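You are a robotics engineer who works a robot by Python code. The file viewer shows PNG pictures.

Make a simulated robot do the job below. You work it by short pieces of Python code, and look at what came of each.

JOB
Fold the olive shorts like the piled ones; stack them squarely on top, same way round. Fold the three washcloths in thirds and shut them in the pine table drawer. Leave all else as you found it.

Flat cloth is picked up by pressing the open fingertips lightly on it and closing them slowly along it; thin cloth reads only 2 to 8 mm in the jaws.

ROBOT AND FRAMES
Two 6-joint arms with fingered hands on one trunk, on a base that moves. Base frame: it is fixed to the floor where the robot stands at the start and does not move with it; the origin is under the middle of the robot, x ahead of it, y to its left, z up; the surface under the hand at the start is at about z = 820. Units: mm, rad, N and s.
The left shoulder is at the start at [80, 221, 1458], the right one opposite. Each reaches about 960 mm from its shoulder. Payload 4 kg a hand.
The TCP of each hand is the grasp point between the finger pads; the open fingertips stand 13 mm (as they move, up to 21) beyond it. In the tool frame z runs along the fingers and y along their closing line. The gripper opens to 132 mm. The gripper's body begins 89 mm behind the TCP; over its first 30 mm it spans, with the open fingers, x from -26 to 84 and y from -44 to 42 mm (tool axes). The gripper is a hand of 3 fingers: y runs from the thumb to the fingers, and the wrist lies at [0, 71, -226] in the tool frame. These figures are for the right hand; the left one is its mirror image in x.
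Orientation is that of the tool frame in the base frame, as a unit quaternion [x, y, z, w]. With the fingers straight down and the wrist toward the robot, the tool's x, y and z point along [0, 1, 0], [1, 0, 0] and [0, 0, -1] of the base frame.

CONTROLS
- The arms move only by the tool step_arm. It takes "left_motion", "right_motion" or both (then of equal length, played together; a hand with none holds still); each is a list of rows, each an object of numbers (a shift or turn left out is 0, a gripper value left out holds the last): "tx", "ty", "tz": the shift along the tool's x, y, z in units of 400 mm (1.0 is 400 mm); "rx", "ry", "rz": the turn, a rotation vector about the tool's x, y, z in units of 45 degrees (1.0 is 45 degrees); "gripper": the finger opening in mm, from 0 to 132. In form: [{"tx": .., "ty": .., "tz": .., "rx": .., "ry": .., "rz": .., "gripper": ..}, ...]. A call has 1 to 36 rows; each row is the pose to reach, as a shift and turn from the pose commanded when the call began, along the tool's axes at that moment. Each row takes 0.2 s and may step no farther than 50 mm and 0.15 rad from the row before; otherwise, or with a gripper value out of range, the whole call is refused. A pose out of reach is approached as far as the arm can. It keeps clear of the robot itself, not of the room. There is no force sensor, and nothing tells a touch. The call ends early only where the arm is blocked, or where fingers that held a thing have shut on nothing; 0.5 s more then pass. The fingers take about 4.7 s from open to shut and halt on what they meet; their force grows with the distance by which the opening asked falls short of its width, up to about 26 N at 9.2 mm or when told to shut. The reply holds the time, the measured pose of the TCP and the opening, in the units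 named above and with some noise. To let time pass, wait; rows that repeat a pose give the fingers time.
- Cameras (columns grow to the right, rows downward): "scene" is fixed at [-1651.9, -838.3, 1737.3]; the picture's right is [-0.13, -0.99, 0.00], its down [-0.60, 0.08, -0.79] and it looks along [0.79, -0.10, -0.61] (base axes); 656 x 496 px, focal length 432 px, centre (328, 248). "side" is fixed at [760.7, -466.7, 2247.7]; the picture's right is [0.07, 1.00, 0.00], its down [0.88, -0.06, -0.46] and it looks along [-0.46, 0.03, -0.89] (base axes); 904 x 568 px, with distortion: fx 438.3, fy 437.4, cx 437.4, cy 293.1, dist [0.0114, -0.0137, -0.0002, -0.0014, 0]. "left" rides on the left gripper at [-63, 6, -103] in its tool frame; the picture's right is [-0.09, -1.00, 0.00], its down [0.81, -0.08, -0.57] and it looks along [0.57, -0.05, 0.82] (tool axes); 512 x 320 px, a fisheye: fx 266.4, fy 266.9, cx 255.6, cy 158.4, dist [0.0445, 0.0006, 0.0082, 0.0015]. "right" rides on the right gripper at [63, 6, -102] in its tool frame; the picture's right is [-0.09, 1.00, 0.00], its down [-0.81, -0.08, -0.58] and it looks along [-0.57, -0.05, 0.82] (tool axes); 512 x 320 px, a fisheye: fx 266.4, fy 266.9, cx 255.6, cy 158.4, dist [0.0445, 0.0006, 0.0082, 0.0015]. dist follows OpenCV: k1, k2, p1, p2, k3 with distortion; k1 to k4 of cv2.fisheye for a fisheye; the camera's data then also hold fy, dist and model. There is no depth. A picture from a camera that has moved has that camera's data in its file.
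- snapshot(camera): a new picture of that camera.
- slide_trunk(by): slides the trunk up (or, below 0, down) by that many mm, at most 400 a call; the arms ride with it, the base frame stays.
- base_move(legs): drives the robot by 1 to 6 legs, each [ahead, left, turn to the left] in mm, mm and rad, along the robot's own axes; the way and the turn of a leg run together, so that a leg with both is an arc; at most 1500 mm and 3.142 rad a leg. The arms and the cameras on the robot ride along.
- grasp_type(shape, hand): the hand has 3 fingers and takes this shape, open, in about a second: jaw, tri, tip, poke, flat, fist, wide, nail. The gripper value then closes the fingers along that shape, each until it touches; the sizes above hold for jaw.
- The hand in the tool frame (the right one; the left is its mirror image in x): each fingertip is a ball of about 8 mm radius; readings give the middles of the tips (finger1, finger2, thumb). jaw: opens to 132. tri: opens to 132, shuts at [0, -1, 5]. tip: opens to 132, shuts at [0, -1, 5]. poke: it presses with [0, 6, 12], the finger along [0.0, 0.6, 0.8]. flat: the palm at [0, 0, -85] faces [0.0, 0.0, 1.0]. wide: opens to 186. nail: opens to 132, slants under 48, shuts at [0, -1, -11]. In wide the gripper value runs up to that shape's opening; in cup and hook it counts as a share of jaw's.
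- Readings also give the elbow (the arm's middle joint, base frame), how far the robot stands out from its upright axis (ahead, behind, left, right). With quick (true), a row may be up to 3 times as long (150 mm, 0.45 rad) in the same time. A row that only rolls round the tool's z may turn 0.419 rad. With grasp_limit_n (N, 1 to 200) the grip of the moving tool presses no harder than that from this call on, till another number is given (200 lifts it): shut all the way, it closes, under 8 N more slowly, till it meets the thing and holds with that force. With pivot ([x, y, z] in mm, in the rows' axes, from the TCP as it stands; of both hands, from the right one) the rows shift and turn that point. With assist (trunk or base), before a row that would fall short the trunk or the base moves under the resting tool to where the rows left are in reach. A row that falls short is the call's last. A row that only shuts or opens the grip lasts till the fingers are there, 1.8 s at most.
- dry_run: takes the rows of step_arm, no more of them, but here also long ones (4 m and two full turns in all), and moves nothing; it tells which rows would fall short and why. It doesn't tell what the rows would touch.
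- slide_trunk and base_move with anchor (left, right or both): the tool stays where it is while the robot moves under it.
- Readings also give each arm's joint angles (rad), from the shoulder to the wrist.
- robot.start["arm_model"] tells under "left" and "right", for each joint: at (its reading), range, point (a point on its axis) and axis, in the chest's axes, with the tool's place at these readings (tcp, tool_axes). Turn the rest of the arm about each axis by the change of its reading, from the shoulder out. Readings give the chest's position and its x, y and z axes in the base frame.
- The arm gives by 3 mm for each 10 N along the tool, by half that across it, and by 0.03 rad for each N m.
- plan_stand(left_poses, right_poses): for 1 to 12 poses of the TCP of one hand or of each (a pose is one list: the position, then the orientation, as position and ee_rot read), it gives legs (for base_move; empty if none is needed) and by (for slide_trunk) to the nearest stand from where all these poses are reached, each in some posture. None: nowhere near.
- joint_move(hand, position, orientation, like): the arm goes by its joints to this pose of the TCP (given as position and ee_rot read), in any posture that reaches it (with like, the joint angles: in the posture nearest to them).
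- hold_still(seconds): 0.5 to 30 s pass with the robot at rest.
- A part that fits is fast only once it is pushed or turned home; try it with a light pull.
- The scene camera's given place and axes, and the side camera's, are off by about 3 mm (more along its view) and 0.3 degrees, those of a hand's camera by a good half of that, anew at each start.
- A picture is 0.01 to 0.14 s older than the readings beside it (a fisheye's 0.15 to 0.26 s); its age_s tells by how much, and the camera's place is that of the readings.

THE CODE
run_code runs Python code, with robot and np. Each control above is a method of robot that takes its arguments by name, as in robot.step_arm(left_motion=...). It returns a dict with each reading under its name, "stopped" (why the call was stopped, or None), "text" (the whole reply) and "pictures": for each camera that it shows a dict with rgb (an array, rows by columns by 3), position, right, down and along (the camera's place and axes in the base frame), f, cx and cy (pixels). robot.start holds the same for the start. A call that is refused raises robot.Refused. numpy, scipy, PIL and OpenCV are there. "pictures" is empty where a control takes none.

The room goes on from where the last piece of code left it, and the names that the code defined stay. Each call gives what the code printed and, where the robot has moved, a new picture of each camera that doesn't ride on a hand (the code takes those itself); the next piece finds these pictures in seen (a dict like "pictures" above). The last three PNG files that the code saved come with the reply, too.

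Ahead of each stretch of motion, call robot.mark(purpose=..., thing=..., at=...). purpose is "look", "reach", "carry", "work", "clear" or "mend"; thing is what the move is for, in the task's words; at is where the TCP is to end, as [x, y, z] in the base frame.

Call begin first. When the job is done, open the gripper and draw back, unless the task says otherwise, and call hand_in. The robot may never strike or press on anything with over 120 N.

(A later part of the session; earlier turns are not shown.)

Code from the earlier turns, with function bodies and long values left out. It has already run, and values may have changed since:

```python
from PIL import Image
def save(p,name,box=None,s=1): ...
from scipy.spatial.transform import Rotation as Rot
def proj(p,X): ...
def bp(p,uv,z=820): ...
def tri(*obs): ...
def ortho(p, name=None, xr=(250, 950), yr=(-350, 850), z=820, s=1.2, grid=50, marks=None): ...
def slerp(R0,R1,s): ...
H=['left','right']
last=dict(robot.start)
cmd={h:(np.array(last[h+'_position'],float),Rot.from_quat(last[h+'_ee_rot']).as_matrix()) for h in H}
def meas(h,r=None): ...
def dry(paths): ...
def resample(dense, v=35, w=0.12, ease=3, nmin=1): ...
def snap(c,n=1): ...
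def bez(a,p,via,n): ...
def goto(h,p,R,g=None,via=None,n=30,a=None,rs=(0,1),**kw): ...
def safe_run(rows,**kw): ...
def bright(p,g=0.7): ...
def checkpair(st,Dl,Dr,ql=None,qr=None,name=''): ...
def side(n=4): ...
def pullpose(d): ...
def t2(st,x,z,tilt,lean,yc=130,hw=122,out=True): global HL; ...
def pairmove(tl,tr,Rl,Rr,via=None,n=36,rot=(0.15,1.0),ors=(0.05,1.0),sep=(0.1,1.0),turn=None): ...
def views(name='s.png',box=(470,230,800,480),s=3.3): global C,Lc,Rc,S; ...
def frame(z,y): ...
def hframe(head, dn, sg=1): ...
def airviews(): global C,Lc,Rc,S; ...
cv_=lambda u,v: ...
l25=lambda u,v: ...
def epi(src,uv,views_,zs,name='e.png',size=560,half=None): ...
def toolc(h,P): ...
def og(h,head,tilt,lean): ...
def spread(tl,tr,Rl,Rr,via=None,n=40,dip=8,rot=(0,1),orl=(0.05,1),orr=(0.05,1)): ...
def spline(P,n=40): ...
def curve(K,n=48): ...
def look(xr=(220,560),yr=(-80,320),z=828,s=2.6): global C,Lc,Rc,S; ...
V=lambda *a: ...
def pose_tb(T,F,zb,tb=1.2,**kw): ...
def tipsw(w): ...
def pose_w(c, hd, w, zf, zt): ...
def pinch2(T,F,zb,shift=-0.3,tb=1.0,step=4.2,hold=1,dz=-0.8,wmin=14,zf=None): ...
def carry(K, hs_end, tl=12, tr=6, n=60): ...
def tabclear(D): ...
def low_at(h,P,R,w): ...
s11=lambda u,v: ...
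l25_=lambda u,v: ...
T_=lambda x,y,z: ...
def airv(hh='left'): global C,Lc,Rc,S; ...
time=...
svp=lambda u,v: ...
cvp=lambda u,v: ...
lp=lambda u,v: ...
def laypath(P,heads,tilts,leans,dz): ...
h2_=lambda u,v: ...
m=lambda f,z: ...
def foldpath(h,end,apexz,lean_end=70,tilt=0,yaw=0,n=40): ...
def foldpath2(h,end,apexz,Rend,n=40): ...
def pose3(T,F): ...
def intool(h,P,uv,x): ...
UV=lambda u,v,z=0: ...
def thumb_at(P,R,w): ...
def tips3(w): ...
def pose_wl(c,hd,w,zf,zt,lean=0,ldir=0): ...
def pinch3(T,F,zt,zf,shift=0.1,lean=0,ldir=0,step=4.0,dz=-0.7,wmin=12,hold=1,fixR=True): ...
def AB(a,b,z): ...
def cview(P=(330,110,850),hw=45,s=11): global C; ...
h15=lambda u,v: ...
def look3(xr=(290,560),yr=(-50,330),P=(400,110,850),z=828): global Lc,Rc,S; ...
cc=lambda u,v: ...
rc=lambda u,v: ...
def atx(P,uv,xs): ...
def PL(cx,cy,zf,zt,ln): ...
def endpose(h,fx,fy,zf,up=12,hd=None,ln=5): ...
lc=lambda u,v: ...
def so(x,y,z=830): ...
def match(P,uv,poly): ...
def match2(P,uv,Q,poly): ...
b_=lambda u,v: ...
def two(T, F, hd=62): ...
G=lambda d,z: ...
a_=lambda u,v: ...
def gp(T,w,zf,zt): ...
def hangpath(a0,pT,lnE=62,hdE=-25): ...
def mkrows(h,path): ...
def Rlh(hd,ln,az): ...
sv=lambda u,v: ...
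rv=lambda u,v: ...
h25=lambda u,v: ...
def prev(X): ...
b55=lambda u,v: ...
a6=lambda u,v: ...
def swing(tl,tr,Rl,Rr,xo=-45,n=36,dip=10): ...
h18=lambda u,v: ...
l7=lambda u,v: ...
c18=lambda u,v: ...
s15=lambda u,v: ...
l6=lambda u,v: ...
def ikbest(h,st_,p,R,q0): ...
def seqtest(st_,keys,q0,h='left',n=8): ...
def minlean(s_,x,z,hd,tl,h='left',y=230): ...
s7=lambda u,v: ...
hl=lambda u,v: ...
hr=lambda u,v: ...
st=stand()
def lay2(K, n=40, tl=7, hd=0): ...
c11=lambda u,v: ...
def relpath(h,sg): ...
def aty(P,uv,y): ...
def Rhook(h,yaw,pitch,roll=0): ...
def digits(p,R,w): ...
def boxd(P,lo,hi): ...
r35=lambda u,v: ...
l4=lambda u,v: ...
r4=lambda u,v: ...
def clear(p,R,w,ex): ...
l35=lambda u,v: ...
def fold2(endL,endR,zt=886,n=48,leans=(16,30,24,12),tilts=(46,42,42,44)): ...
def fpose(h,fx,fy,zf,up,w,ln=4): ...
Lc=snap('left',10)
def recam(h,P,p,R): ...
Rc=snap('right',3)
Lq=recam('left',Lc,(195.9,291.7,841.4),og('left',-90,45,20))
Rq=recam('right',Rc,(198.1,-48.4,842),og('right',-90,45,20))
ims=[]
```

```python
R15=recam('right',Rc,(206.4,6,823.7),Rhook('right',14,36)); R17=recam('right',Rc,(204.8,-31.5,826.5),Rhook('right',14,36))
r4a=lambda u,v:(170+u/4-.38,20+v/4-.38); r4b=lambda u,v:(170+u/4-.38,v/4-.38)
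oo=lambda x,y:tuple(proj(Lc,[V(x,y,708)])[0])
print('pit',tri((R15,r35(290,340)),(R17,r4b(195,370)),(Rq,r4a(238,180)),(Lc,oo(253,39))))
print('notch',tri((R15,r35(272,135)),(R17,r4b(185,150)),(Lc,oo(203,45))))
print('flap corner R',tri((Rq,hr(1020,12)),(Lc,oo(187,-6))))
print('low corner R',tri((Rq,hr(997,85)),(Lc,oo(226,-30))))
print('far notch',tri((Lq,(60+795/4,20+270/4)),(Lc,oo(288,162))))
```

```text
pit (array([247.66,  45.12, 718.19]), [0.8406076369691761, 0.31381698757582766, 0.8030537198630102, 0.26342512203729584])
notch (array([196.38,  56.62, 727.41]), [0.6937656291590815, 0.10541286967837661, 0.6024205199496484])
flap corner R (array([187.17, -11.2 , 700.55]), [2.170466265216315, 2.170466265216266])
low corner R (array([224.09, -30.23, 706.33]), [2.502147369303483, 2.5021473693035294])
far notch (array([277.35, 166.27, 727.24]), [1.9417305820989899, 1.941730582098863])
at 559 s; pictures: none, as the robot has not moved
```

```python
D={}
for h,tg,via in (('left',V(158,212,782),[V(140,205,860),V(150,210,820)]),('right',V(158,40,782),[V(40,28,862),V(130,36,835)])):
    a=cmd[h]; n=30; pts=bez(a[0],tg,via,n); Rt=og(h,0,9,40)
    D[h]=[(pts[i],slerp(a[1],Rt,np.clip(i/n/.9,0,1)),34.) for i in range(n+1)]
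print(tabclear(D),[min(min(min(v) for v in clear(p,R,34,232).values()) for p,R,g in D[h]) for h in H])
ql,qr,ok=checkpair(st,D['left'],D['right']); print(ql,qr)
if ok and tabclear(D)[1]>15:
  robot.mark(purpose='mend',thing='red washcloth',at=[158.,40.,782.])
  if safe_run(resample(D,v=30,w=0.13,ease=3)):
    time.sleep(.4); Lc=snap('left',6); Rc=snap('right',6); save(bright(Lc,.7),'l.png',None,2.6); save(bright(Rc,.7),'r.png',None,2.6)
```

```text
(np.float64(89.9), np.float64(106.1)) [42.5, 42.5]
 errL 0.001 errR 0.001 marL [1.52 0.54 0.65 1.64 0.64 2.39] marR [1.36 0.41 0.46 2.13 0.59 1.35] dist 172
[-0.35 -0.31  1.67  0.12 -1.34  0.22] [-0.45 -0.28  1.65  0.12 -1.33  0.33]
t 563.4 stopped: None stand [-251.1  111.     0.  1475. ]
  left [158.6 211.5 781. ] dev [ 0.6 -0.5 -1. ] ang 0.003 w 33.0 q [-0.35 -0.28  1.65  0.12 -1.33  0.21] tips [[-12.0, 26.1, 5.3], [12.6, 24.6, 5.9], [0.5, -26.3, 4.1]]
  right [158.6  39.5 781.5] dev [ 0.6 -0.5 -0.5] ang 0.003 w 34.2 q [-0.43 -0.27  1.64  0.11 -1.32  0.32] tips [[12.3, 24.3, 4.1], [-12.8, 24.9, 3.6], [0.1, -25.4, 4.4]]
at 563 s; pictures: scene, side, l.png, r.png
```

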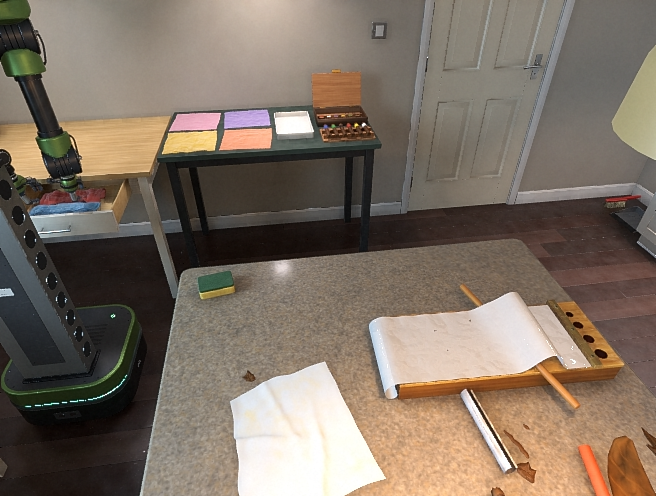

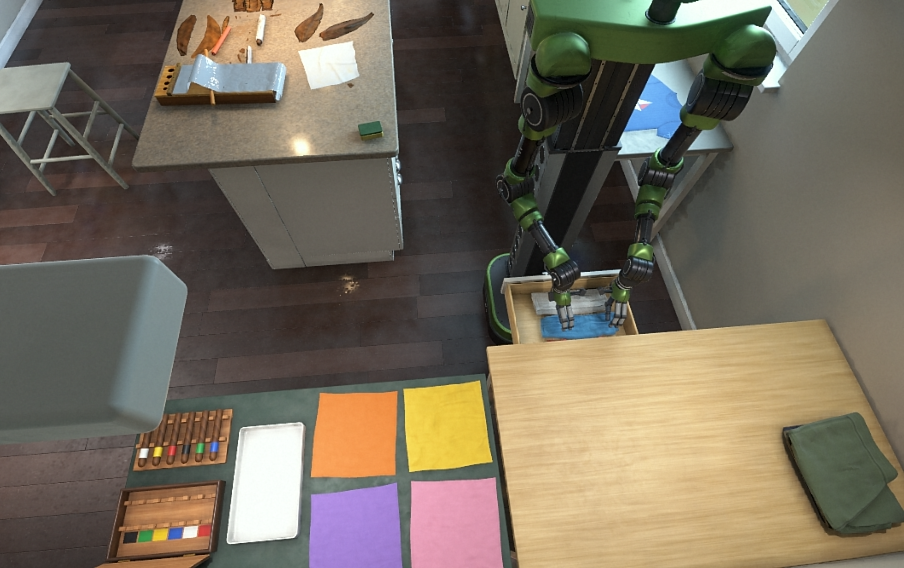

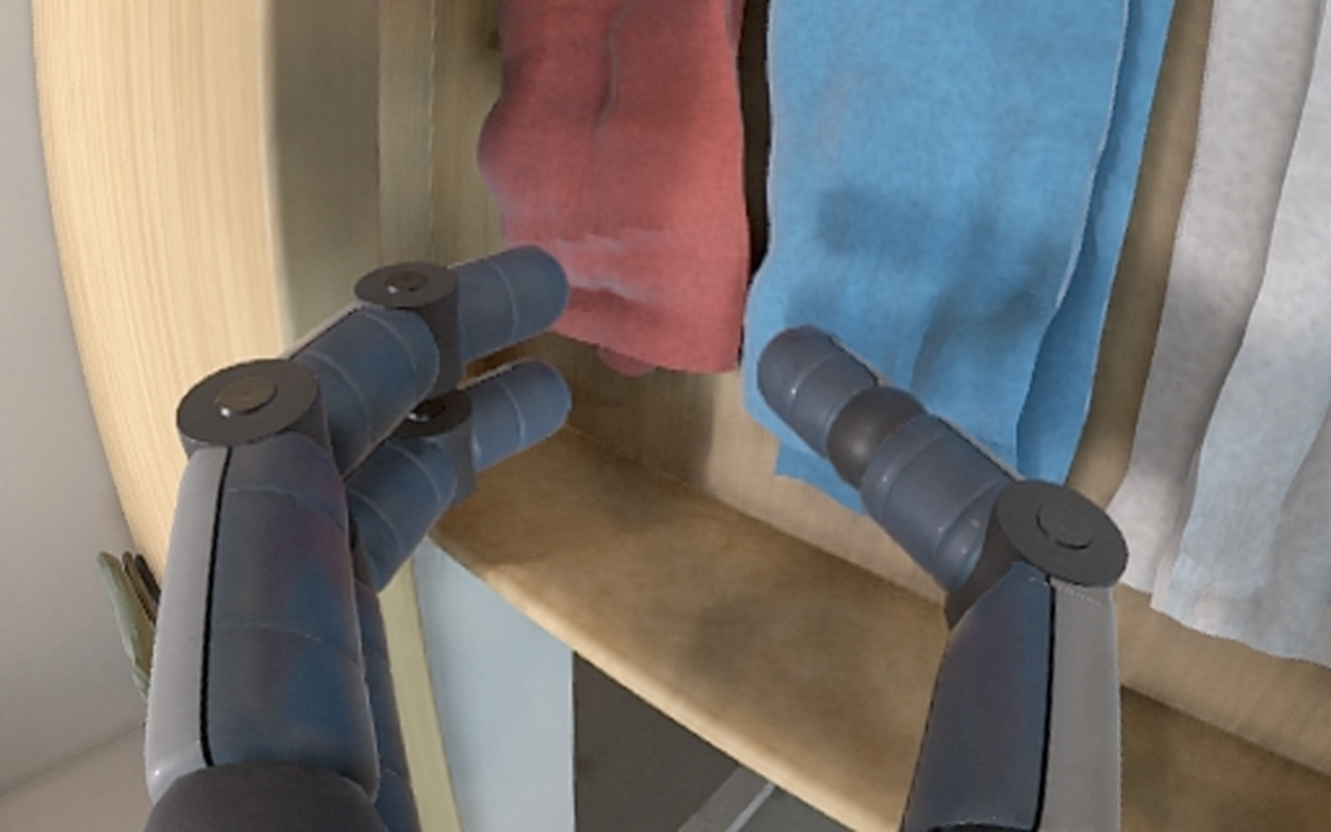

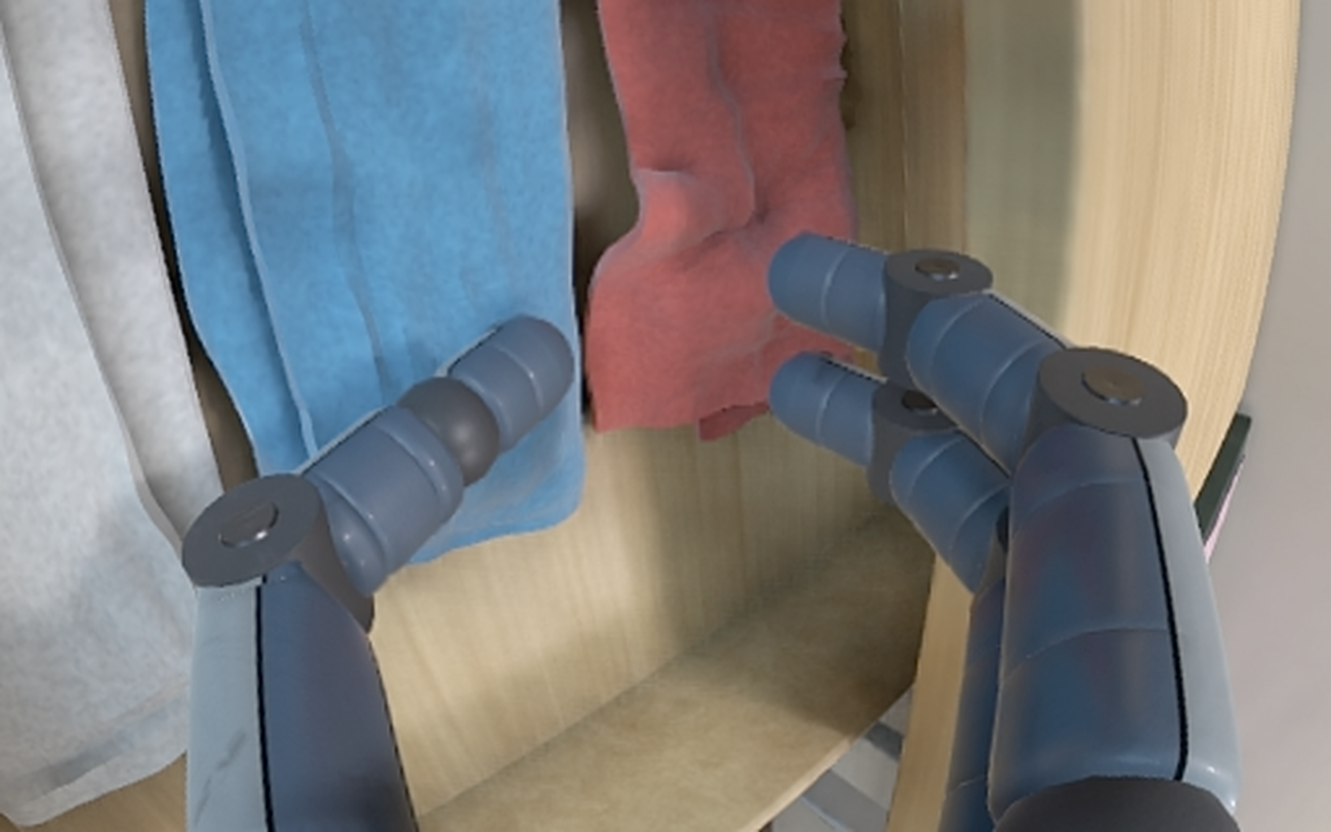

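```python
h26=lambda u,v:(u/2.6-.31,v/2.6-.31)
L9_=recam('left',Lc,(134.5,199.6,883.8),og('left',90,8,52)); o9=lambda x,y:tuple(proj(L9_,[V(x,y,708)])[0])
polyR=[r35(*a) for a in ((0,225),(60,185),(130,155),(200,140),(270,135),(310,80),(380,30),(420,0))]
for uv in ((596,432),(590,380),(588,310),(597,265),(625,240),(638,205),(632,170),(622,100),(600,2)):
    print('R',uv,match2(Rc,h26(*uv),R15,polyR), [bp(Rc,h26(*uv),z).round().tolist() for z in (700,715,730)])
L22=recam('left',Lc,(180,195.6,815.3),Rhook('left',16,34,32))
polyL=[l35(*a) for a in ((555,2),(575,25),(568,66),(640,75),(760,90),(880,115),(1000,120),(1119,130))]
for uv in ((740,370),(748,300),(748,220),(738,100),(742,2)):
    print('L',uv,match2(Lc,h26(*uv),L22,polyL), [bp(Lc,h26(*uv),z).round().tolist() for z in (700,715,730)])
print('blue R',[bp(Rc,h26(*uv),708).round().tolist() for uv in ((583,480),(575,250),(560,10))],'blue L',[bp(Lc,h26(*uv),708).round().tolist() for uv in ((745,380),(752,285),(770,200),(768,10))])
```

```text
R (596, 432) (array([179.7,  -2.5, 719.5]), 0.31) [[191.0, -14.0, 700.0], [182.0, -5.0, 715.0], [173.0, 4.0, 730.0]]
R (590, 380) (array([182. ,  11.6, 715.9]), 0.06) [[191.0, 4.0, 700.0], [183.0, 11.0, 715.0], [174.0, 18.0, 730.0]]
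R (588, 310) (array([186.7,  30.4, 712.9]), 0.12) [[194.0, 26.0, 700.0], [185.0, 31.0, 715.0], [176.0, 36.0, 730.0]]
R (597, 265) (array([190.6,  42.4, 714.2]), 0.06) [[199.0, 38.0, 700.0], [190.0, 43.0, 715.0], [181.0, 47.0, 730.0]]
R (625, 240) (array([194.3,  49.6, 723.7]), 0.19) [[211.0, 44.0, 700.0], [200.0, 47.0, 715.0], [190.0, 51.0, 730.0]]
R (638, 205) (array([184. ,  62. , 744.8]), 0.01) [[217.0, 53.0, 700.0], [206.0, 56.0, 715.0], [195.0, 59.0, 730.0]]
R (632, 170) (array([184.3,  69.8, 743.5]), 0.03) [[216.0, 64.0, 700.0], [205.0, 66.0, 715.0], [194.0, 68.0, 730.0]]
R (622, 100) (array([185.6,  85.6, 740.9]), 0.07) [[215.0, 85.0, 700.0], [204.0, 85.0, 715.0], [193.0, 86.0, 730.0]]
R (600, 2) (array([188.7, 109.2, 731.5]), 0.24) [[211.0, 114.0, 700.0], [201.0, 112.0, 715.0], [190.0, 109.0, 730.0]]
L (740, 370) (array([131.4, 196.3, 803.9]), 0.02) [[192.0, 244.0, 700.0], [183.0, 237.0, 715.0], [175.0, 230.0, 730.0]]
L (748, 300) (array([134.2, 189.1, 799.5]), 0.01) [[193.0, 222.0, 700.0], [184.0, 217.0, 715.0], [175.0, 212.0, 730.0]]
L (748, 220) (array([138.4, 180.3, 795. ]), 0.04) [[196.0, 199.0, 700.0], [187.0, 196.0, 715.0], [178.0, 193.0, 730.0]]
L (738, 100) (array([197.5, 165.3, 710.7]), 0.0) [[204.0, 165.0, 700.0], [195.0, 165.0, 715.0], [185.0, 165.0, 730.0]]
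L (742, 2) (array([153.1, 150.5, 779.8]), 0.04) [[207.0, 137.0, 700.0], [197.0, 140.0, 715.0], [187.0, 142.0, 730.0]]
blue R [[179.0, -23.0, 708.0], [188.0, 47.0, 708.0], [193.0, 111.0, 708.0]] blue L [[185.0, 243.0, 708.0], [187.0, 215.0, 708.0], [185.0, 191.0, 708.0], [193.0, 140.0, 708.0]]
at 563 s; pictures: none, as the robot has not moved
```

```python
w=30.
for hd,ln,tl in ((45,38,0),(45,42,-8),(35,42,0),(50,42,-10),(40,40,-12)):
    R=og('right',hd,tl,ln); p=thumb_at((212,61,711.5),R,w); d=digits(p,R,w); k=d[2][8][0]-d[2][0][0]
    print(hd,ln,tl,'fingers',d[0][0][0].round(),d[1][0][0].round(),'thumb back',k.round(),'slope',np.degrees(np.arctan2(k[2],np.hypot(*k[:2]))).round(),clear(p,R,w,233)['slab'],'cam',(p+R@V(63,6,-102)).round())
```

```text
45 38 0 fingers [246.  37. 736.] [232.  20. 725.] thumb back [-50.  21.  29.] slope 29.0 [-7.6, 9.4, 72.1] cam [199.  85. 834.]
45 42 -8 fingers [242.  37. 740.] [227.  20. 731.] thumb back [-50.  29.  23.] slope 22.0 [-0.5, 15.7, 74.6] cam [193.  99. 830.]
35 42 0 fingers [247.  44. 740.] [236.  24. 731.] thumb back [-54.  17.  24.] slope 23.0 [-8.7, 3.3, 75.3] cam [187.  96. 830.]
50 42 -10 fingers [239.  33. 740.] [224.  18. 730.] thumb back [-47.  32.  24.] slope 23.0 [4.0, 21.9, 73.8] cam [195.  97. 831.]
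40 40 -12 fingers [244.  40. 741.] [229.  22. 734.] thumb back [-49.  30.  23.] slope 21.0 [-5.8, 9.8, 74.7] cam [198. 111. 826.]
at 563 s; pictures: none, as the robot has not moved
```

```python
res=[]
for w in (18,24,30,38):
 for hd in range(0,76,5):
  for ln in range(30,61,3):
   for tl in range(-24,13,4):
    R=og('right',hd,tl,ln); p=thumb_at((207,61,711.5),R,w); d=digits(p,R,w); k=d[2][8][0]-d[2][0][0]
    sl=np.degrees(np.arctan2(k[2],np.hypot(*k[:2]))); th=np.degrees(np.arctan2(k[1],-k[0])); fz=min(d[0][0][0][2],d[1][0][0][2])-8
    cs=min(min(boxd(P,V(233,-256,795),V(950,960,820))-r for P,r in dd) for dd in d[:2])
    res.append((min(cs-4,(fz-722),(sl-21)*.6,(35-abs(th))*.4),w,hd,ln,tl,round(cs,1),round(fz,1),round(sl),round(th)))
res.sort(reverse=True)
for r in res[:10]: print([float(round(x,1)) for x in r])
```

```text
[0.7, 38.0, 50.0, 45.0, -4.0, 6.1, 723.2, 22.0, 28.0]
[0.5, 38.0, 55.0, 45.0, -8.0, 12.3, 722.7, 22.0, 34.0]
[0.1, 30.0, 45.0, 42.0, -8.0, 4.1, 722.8, 22.0, 30.0]
[0.1, 38.0, 55.0, 42.0, -8.0, 8.6, 722.1, 25.0, 35.0]
[-0.1, 38.0, 50.0, 42.0, -8.0, 3.9, 724.8, 23.0, 32.0]
[-0.1, 38.0, 50.0, 45.0, -8.0, 7.6, 725.6, 21.0, 32.0]
[-0.2, 30.0, 45.0, 42.0, -12.0, 5.2, 724.9, 21.0, 34.0]
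[-0.3, 38.0, 50.0, 48.0, 0.0, 8.1, 721.7, 21.0, 23.0]
[-0.4, 30.0, 50.0, 42.0, -12.0, 9.2, 722.8, 22.0, 36.0]
[-0.4, 38.0, 50.0, 42.0, -12.0, 5.2, 727.3, 22.0, 36.0]
at 563 s; pictures: none, as the robot has not moved
```

```python
w=38.; Re=og('right',51,-6,44)
p1=thumb_at((176,75,730),Re,w)
P=goto('right',p1,Re,g=w,via=[V(160,48,775),p1+V(-10,4,14)],n=20,rs=(0,.8),leans=[0])
ql,qr,ok=checkpair(st,[(cmd['left'][0],cmd['left'][1],None)]*len(P),P)
Rold=Rc
if ok and safe_run(resample({'right':P},v=15,w=0.12,ease=2)):
    time.sleep(.4); Rc=snap('right',6); save(bright(Rc,.7),'r.png',(100,0,420,260),4)
```

```text
right lean 0 err 0.001 q [-0.54 -0.23  1.44  0.32 -0.76  1.1 ] margins [1.32 0.87 0.93 2.55 0.76 1.87] OK
 errL 0.000 errR 0.001 marL [1.52 0.85 0.89 2.74 0.67 2.79] marR [1.32 0.87 0.91 2.54 0.68 1.87] dist 152
t 565.9 stopped: None stand [-251.1  111.     0.  1475. ]
  left [158.4 211.7 781.3] dev [ 0.4 -0.3 -0.7] ang 0.003 w 33.0 q [-0.35 -0.28  1.65  0.12 -1.33  0.21] tips [[-12.0, 26.1, 5.3], [12.6, 24.6, 5.9], [0.5, -26.3, 4.1]]
  right [184.3  54.  745.9] dev [-0.18 -0.11 -0.23] ang 0.002 w 37.8 q [-0.52 -0.21  1.42  0.33 -0.76  1.07] tips [[12.5, 27.2, 5.1], [-11.4, 27.1, 4.5], [-0.2, -27.3, 3.8]]
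at 566 s; pictures: scene, side, r.png
```

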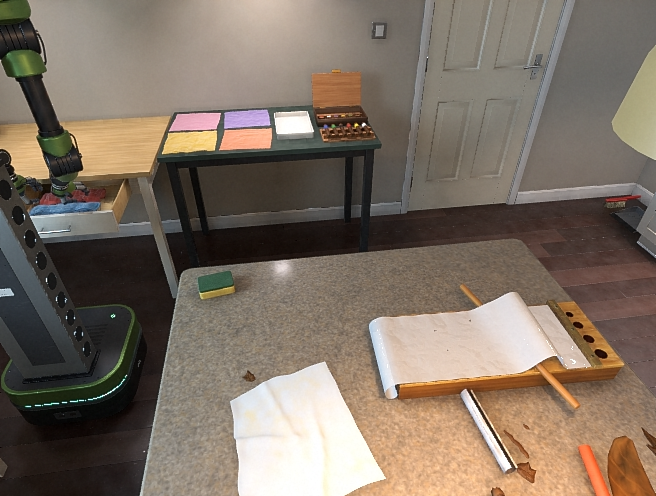

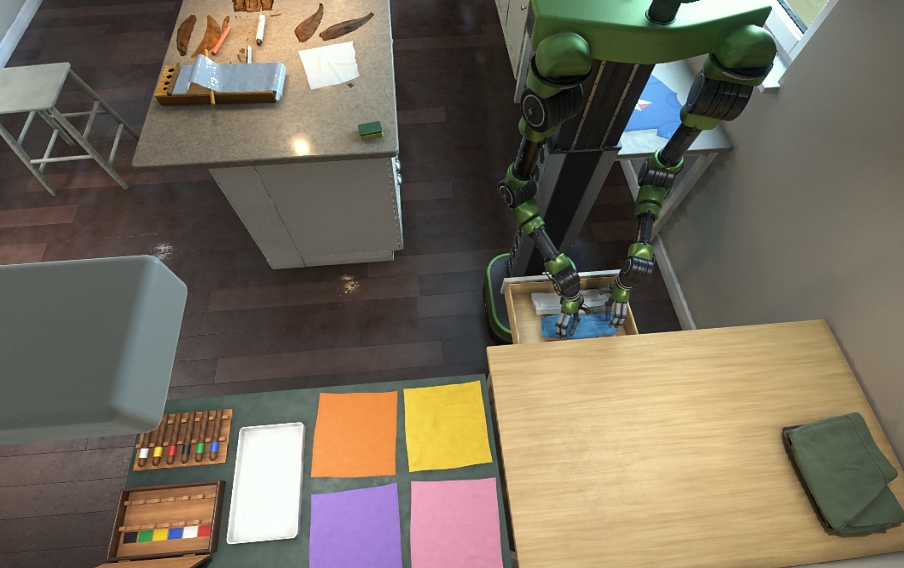

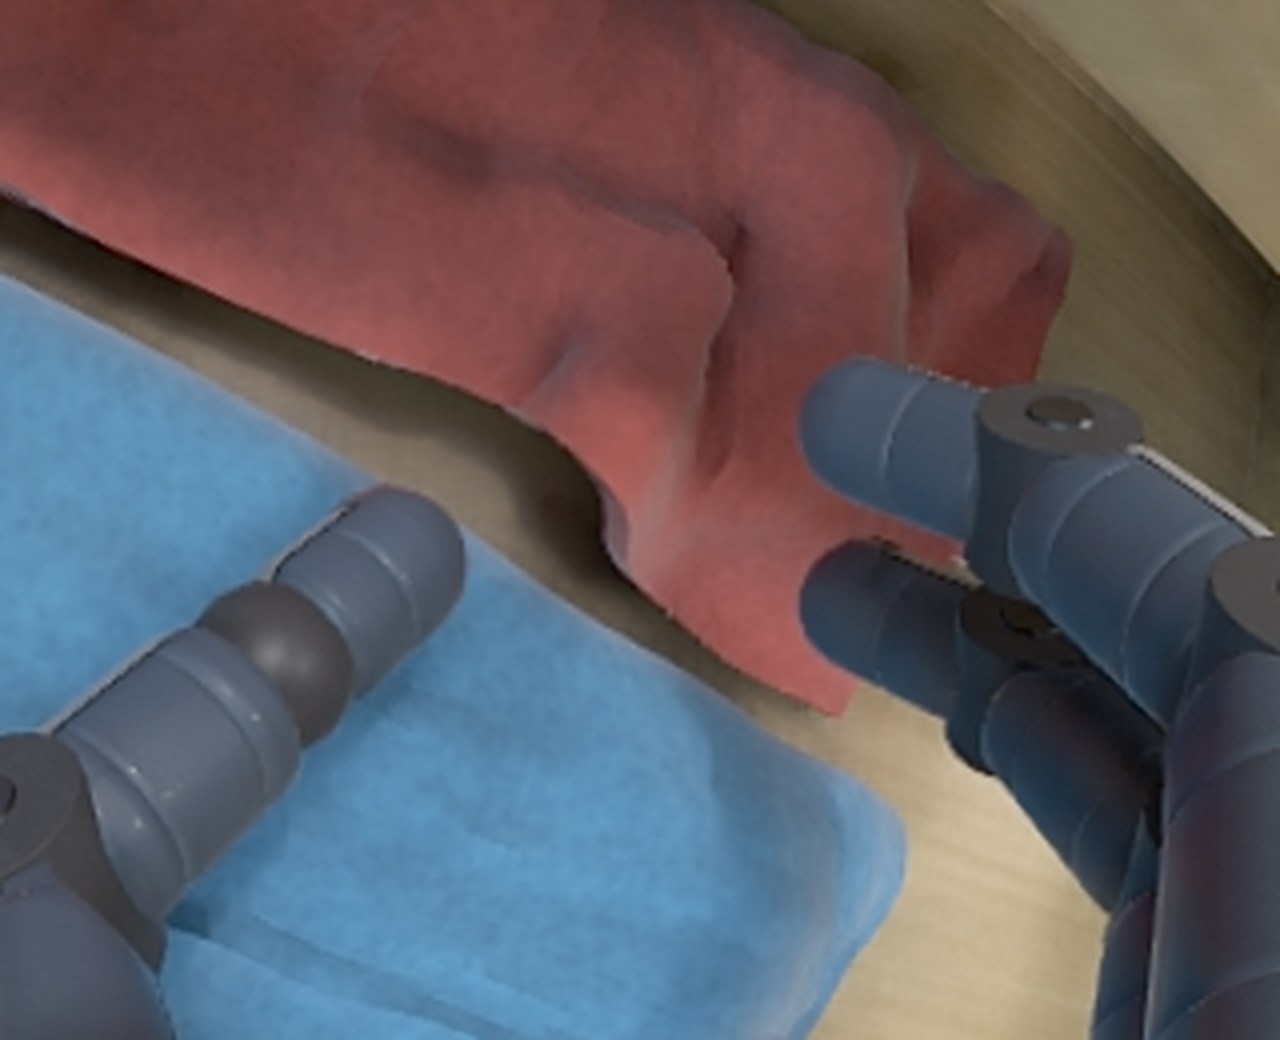

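```python
r4c=lambda u,v:(100+u/4-.38,v/4-.38)
poly=[h26(*a) for a in ((596,432),(590,380),(587,340),(588,310),(592,280),(602,258),(625,240),(637,222),(638,200),(632,170),(627,135),(622,100),(612,50),(600,0))]
for uv in ((180,272),(370,358),(500,405),(560,440),(600,495),(608,550),(660,605),(740,672),(838,714)):
    print(uv,match2(Rc,r4c(*uv),Rold,poly))
pb=[h26(*a) for a in ((583,480),(581,400),(577,300),(574,220),(568,120),(560,5))]
for uv in ((100,325),(350,470),(560,598),(750,718)): print('blue',match2(Rc,r4c(*uv),Rold,pb))
print('corner',tri((Rc,r4c(840,716)),(Rold,h26(596,433))),'pit',tri((Rc,r4c(735,265)),(Rold,h26(745,226))))
```

```text
(180, 272) (array([206.5, 115.2, 706.4]), 1.24)
(370, 358) (array([204.7,  87.3, 714.1]), 0.05)
(500, 405) (array([209.5,  66.4, 708.7]), 0.08)
(560, 440) (array([207.2,  57.3, 713.3]), 0.06)
(600, 495) (array([201.1,  50. , 717.7]), 0.05)
(608, 550) (array([199.1,  39.4, 701.4]), 0.03)
(660, 605) (array([196.1,  25.1, 696.9]), 0.16)
(740, 672) (array([190.4,   9.3, 702. ]), 0.07)
(838, 714) (array([192.1, -15.6, 697.9]), 0.33)
blue (array([194.6, 118. , 705.7]), 4.91)
blue (array([190.5,  82.9, 709.1]), 0.19)
blue (array([186.8,  47.1, 710. ]), 0.09)
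blue (array([182.2,  10. , 710.5]), 0.14)
corner (array([191.78, -15.62, 698.51]), [0.3931357710846346, 0.3931357710846581]) pit (array([248.81,  41.63, 713.44]), [0.4168585214721299, 0.4168585214720902])
at 566 s; pictures: none, as the robot has not moved
```

```python
zb=697.5
PR={'left':pinch3((208,181),(208,235),zb,zb,shift=-0.15,lean=36,ldir=0),'right':pinch3((207.5,44),(207.5,-9),zb,zb,shift=-0.05,lean=36,ldir=0)}
D={}
for h,via in (('left',[V(170,210,775),V(196,208,745)]),('right',[V(188,44,752),V(200,22,742)])):
    p1,R1,w1=PR[h][0]; print(h,p1.round(1),w1,(tips3(w1)@R1.T+p1).round(1).tolist(),'cam',(p1+R1@V(63 if h=='right' else -63,6,-102)).round(),clear(p1,R1,w1,232))
    pe,Re_,_=PR[h][1][-1]; print('   end',(tips3(10)@Re_.T+pe).round(1).tolist(),'cam',(pe+Re_@V(63 if h=='right' else -63,6,-102)).round())
    a=cmd[h]; n=30; pts=bez(a[0],p1+V(0,0,5),via,n)
    D[h]=[(pts[i],slerp(a[1],R1,min(1,i/n/.75)),w1) for i in range(n+1)]
print(tabclear(D),[min(min(min(v) for v in clear(p,R,38,232).values()) for p,R,g in D[h]) for h in H])
A=resample(D,v=15,w=0.13,ease=3)
ql,qr,ok=checkpair(st,A['left']+PR['left'][1],A['right']+PR['right'][1]); print(dry(A)[:200])
```

```text
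left [205.5 207.7 712.4] 37.5 [[198.7, 235.9, 705.5], [218.2, 233.7, 719.4], [207.6, 181.2, 705.5]] cam [197. 196. 831.] {'slab': [64.3, 40.4, 62.6], 'sideL': [21.1, 23.3, 103.6], 'sideR': [342.4, 341.3, 256.9]}
   end [[198.9, 219.2, 704.6], [218.3, 215.0, 718.0], [207.2, 191.2, 705.2]] cam [198. 174. 826.]
right [205.1  17.8 712.3] 36.5 [[217.7, -7.7, 719.4], [198.2, -9.9, 705.5], [207.0, 43.8, 705.5]] cam [196.  30. 831.] {'slab': [40.8, 64.6, 63.1], 'sideL': [283.7, 284.7, 199.8], 'sideR': [81.4, 79.3, 160.6]}
   end [[217.8, 7.9, 718.0], [198.4, 3.7, 704.6], [206.7, 31.7, 705.2]] cam [197.  49. 826.]
(np.float64(17.4), np.float64(80.9)) [19.6, 27.5]
 errL 0.001 errR 0.001 marL [1.42 0.85 0.89 2.06 0.68 1.62] marR [1.34 0.91 1.12 2.08 1.25 1.61] dist 129
every row is in reach
left fingertips at the last pose, as now bent (base frame): [[218.0, 233.0, 724.0], [199.0, 234.0, 709.0], [208.0, 182.0, 710.0]]
right fingertips at the last pose, as now bent (
at 566 s; pictures: scene, side
```

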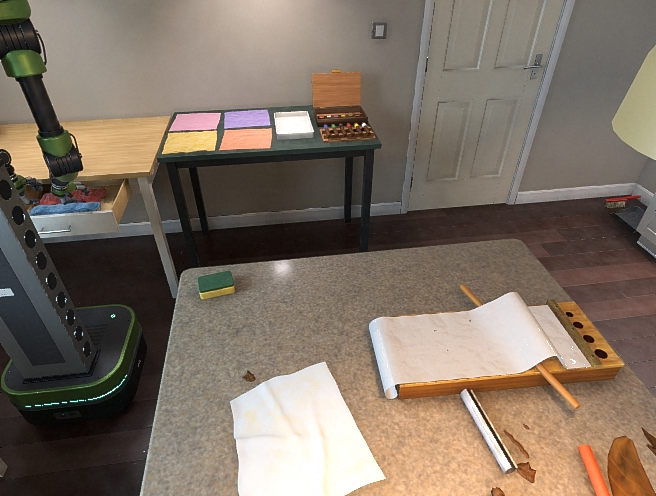

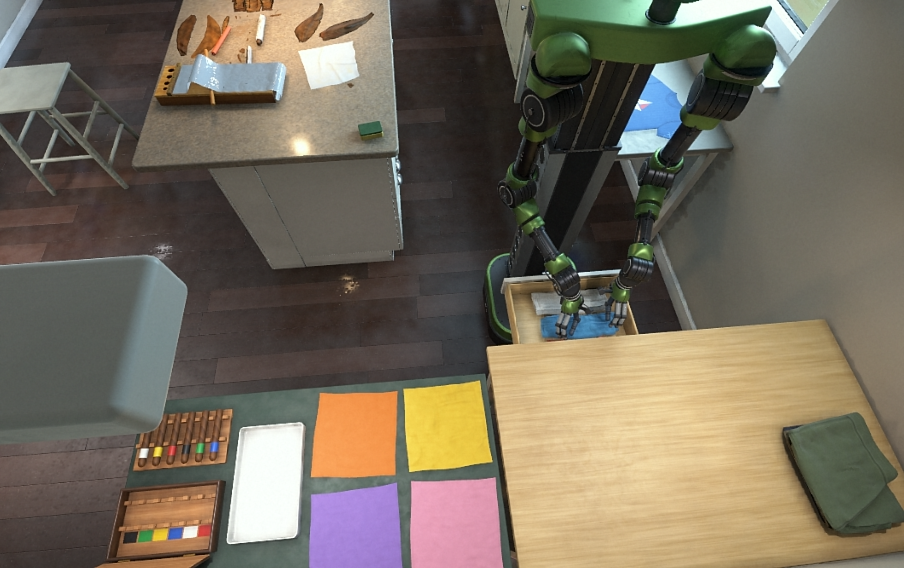

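```python
import inspect
robot.mark(purpose='mend',thing='red washcloth',at=[205,113,712])
ok=safe_run({h:A[h]+[PR[h][0]]*2 for h in H})
S=side(6); Lc=snap('left',3); Rc=snap('right',3)
save(np.hstack([bright(Lc,.85)['rgb'],bright(Rc,.85)['rgb']]),'l.png',None,1.8)
ortho(bright(S,.85),'o.png',(-40,330),(-130,310),z=705,s=2.3)
```

```text
t 569.9 stopped: None stand [-251.2  111.     0.  1475.1]
  left [205.4 205.9 717.6] dev [-0.13 -1.83  5.21] ang 0.014 w 37.2 q [-0.33 -0.17  1.26  0.84 -0.54  1.  ] tips [[-12.0, 26.1, 5.3], [11.6, 26.9, 4.9], [-0.5, -26.6, 3.0]]
  right [205.6  18.6 716.9] dev [0.52 0.83 4.59] ang 0.01 w 35.8 q [-0.33 -0.17  1.26  0.82 -0.53  1.02] tips [[12.2, 26.2, 5.2], [-11.3, 25.3, 4.8], [-0.4, -25.9, 4.2]]
at 570 s; pictures: scene, side, l.png, o.png
```

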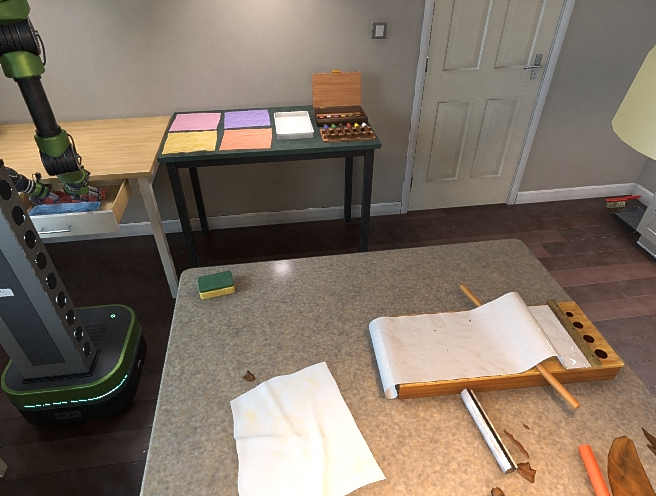

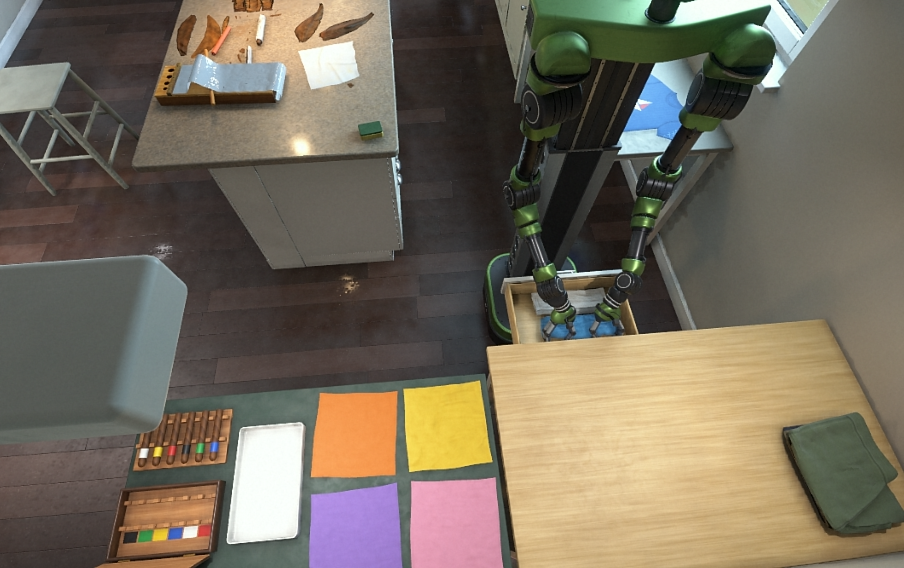

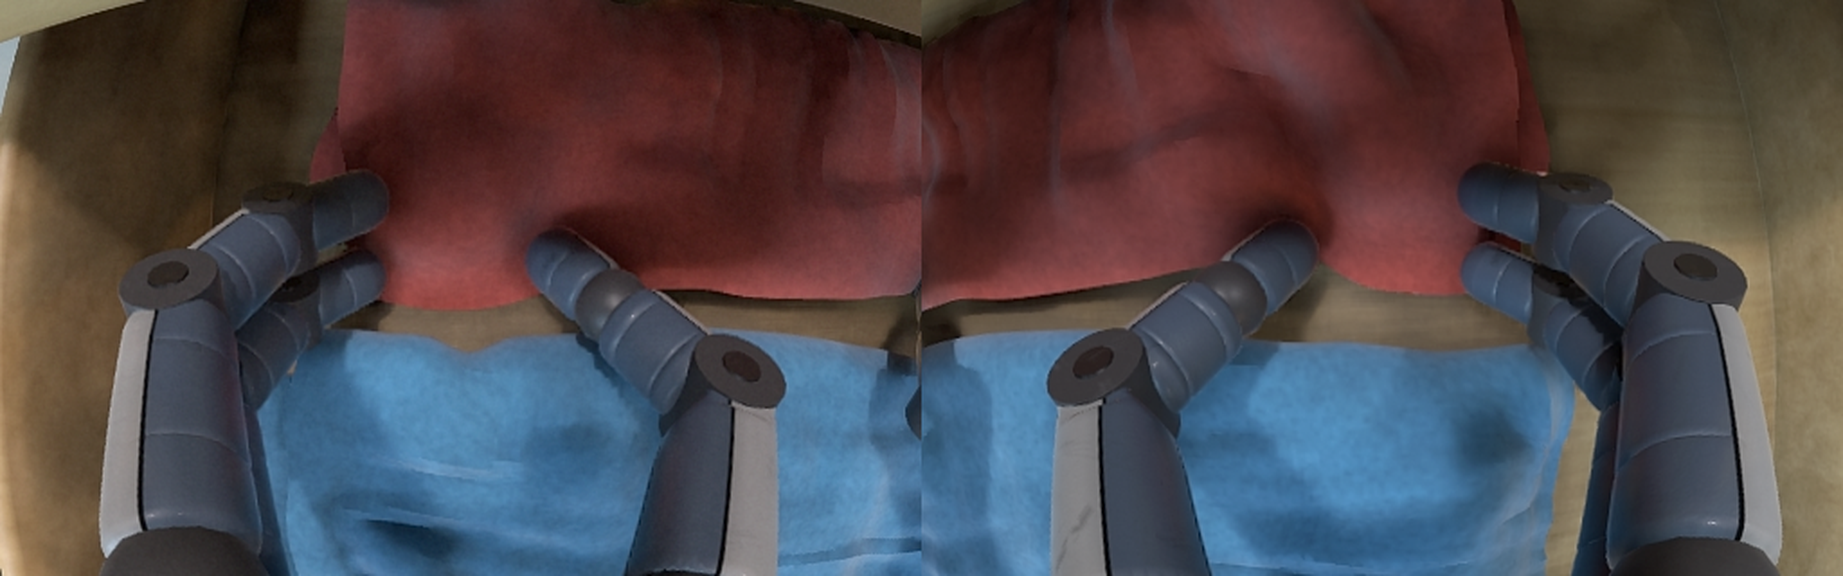

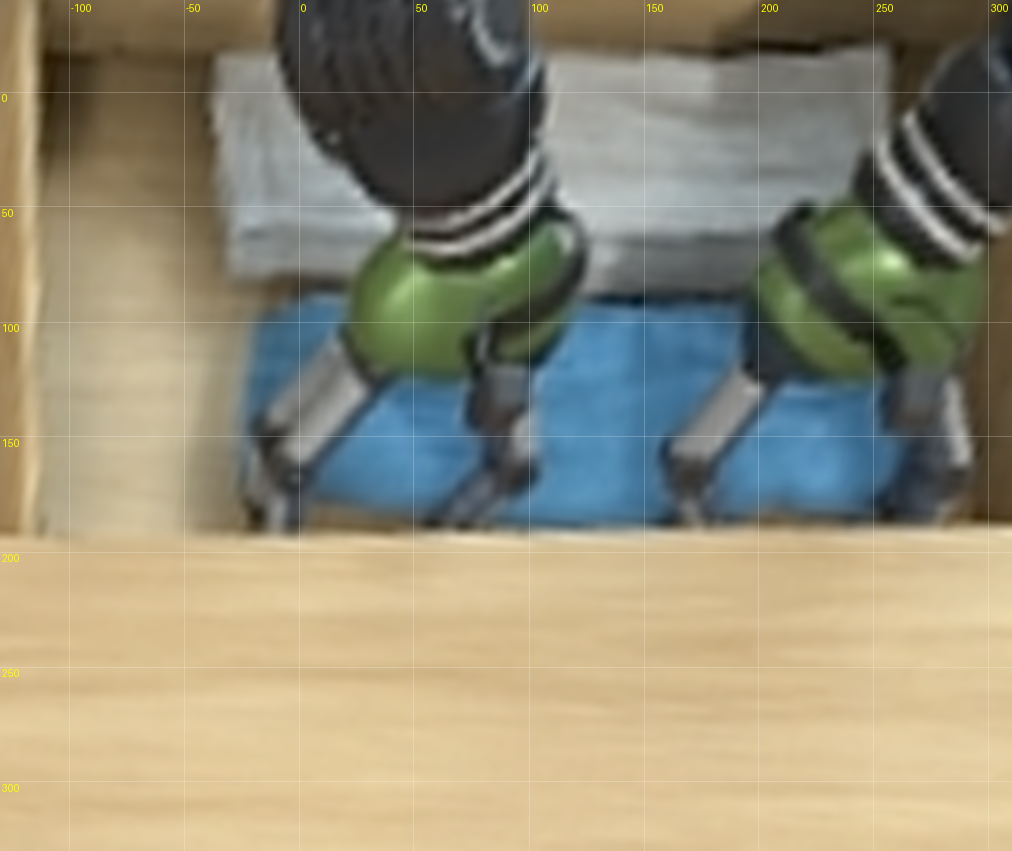

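```python
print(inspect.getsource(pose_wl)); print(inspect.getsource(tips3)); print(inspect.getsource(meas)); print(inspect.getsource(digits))
for h in H:
    p,R=meas(h); print(h,'meas',np.round(p,1)); 
    for nm,(pp,RR) in (('meas',(p,R)),('cmd',cmd[h])):
        sg=1 if h=='right' else -1
        print(nm,[np.round(pp+RR@V(*t),1) for t in ([12,26.2,5.2],[-12,26.2,5.2],[0,-26.3,3.5])])
    print(np.round(R,3))
print(last['text'])
```

```text
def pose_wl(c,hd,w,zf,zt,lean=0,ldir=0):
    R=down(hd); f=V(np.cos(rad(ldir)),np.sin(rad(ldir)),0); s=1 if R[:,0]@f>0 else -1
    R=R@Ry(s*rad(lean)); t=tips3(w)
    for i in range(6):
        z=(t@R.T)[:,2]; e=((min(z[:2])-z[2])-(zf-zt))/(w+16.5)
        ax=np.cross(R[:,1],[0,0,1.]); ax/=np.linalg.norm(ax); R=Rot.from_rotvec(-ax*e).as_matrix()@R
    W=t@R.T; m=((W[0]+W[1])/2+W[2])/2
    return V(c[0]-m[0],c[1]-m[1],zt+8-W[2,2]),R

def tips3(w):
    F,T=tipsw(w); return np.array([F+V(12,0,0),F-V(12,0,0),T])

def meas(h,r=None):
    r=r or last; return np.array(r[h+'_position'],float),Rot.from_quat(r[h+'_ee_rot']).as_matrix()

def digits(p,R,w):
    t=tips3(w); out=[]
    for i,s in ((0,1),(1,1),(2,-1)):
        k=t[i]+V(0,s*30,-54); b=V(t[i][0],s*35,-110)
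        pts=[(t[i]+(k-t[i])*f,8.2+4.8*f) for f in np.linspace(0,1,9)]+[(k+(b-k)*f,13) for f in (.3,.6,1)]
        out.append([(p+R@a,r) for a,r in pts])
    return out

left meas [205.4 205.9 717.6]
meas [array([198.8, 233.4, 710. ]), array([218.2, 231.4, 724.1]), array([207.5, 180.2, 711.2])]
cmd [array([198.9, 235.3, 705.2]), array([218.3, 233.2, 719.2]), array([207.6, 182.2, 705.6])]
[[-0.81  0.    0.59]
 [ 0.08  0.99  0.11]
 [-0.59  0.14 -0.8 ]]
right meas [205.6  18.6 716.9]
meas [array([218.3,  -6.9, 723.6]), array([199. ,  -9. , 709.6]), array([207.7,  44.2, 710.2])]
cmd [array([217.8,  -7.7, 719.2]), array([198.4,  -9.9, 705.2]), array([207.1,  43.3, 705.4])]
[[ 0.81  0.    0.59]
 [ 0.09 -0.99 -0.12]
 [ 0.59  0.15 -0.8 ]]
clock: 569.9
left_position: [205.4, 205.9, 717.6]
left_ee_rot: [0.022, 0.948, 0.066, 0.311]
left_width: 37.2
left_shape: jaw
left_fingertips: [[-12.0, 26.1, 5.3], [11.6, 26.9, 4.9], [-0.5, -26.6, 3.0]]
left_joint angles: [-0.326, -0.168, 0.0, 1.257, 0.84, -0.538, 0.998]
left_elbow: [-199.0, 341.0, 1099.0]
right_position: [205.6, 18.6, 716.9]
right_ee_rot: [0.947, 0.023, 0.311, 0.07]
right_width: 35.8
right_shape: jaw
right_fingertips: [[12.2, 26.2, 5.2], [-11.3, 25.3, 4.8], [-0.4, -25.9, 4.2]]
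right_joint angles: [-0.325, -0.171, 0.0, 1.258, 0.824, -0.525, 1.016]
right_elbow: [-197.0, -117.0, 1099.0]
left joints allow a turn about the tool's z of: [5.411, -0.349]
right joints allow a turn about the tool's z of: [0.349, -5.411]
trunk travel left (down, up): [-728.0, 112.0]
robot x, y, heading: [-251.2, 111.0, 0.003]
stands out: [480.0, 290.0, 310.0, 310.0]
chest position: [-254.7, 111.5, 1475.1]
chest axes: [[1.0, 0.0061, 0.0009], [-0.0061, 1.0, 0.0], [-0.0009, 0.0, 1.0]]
at 570 s; pictures: none, as the robot has not moved
```

```python
import cv2
from PIL import Image
Lc=snap('left',8); Rc=snap('right',8)
a=bright(Lc,.7)['rgb'][50:220,140:370]; b=bright(Rc,.7)['rgb'][50:220,150:380]
Image.fromarray(cv2.resize(np.hstack([a,b]),None,fx=4,fy=4,interpolation=cv2.INTER_CUBIC)).save('z.png')
ortho(bright(Lc,.7),'ol.png',(160,310),(90,280),z=703,s=5)
ortho(bright(Rc,.7),'or.png',(160,310),(-60,130),z=703,s=5)
for h in H:
    print(h,np.round(Rot.from_matrix(meas(h)[1]@cmd[h][1].T).as_rotvec(),4))
```

```text
left [-0.01 -0.01 -0.  ]
right [ 0.01 -0.01  0.  ]
at 570 s; pictures: z.png, ol.png, or.png
```

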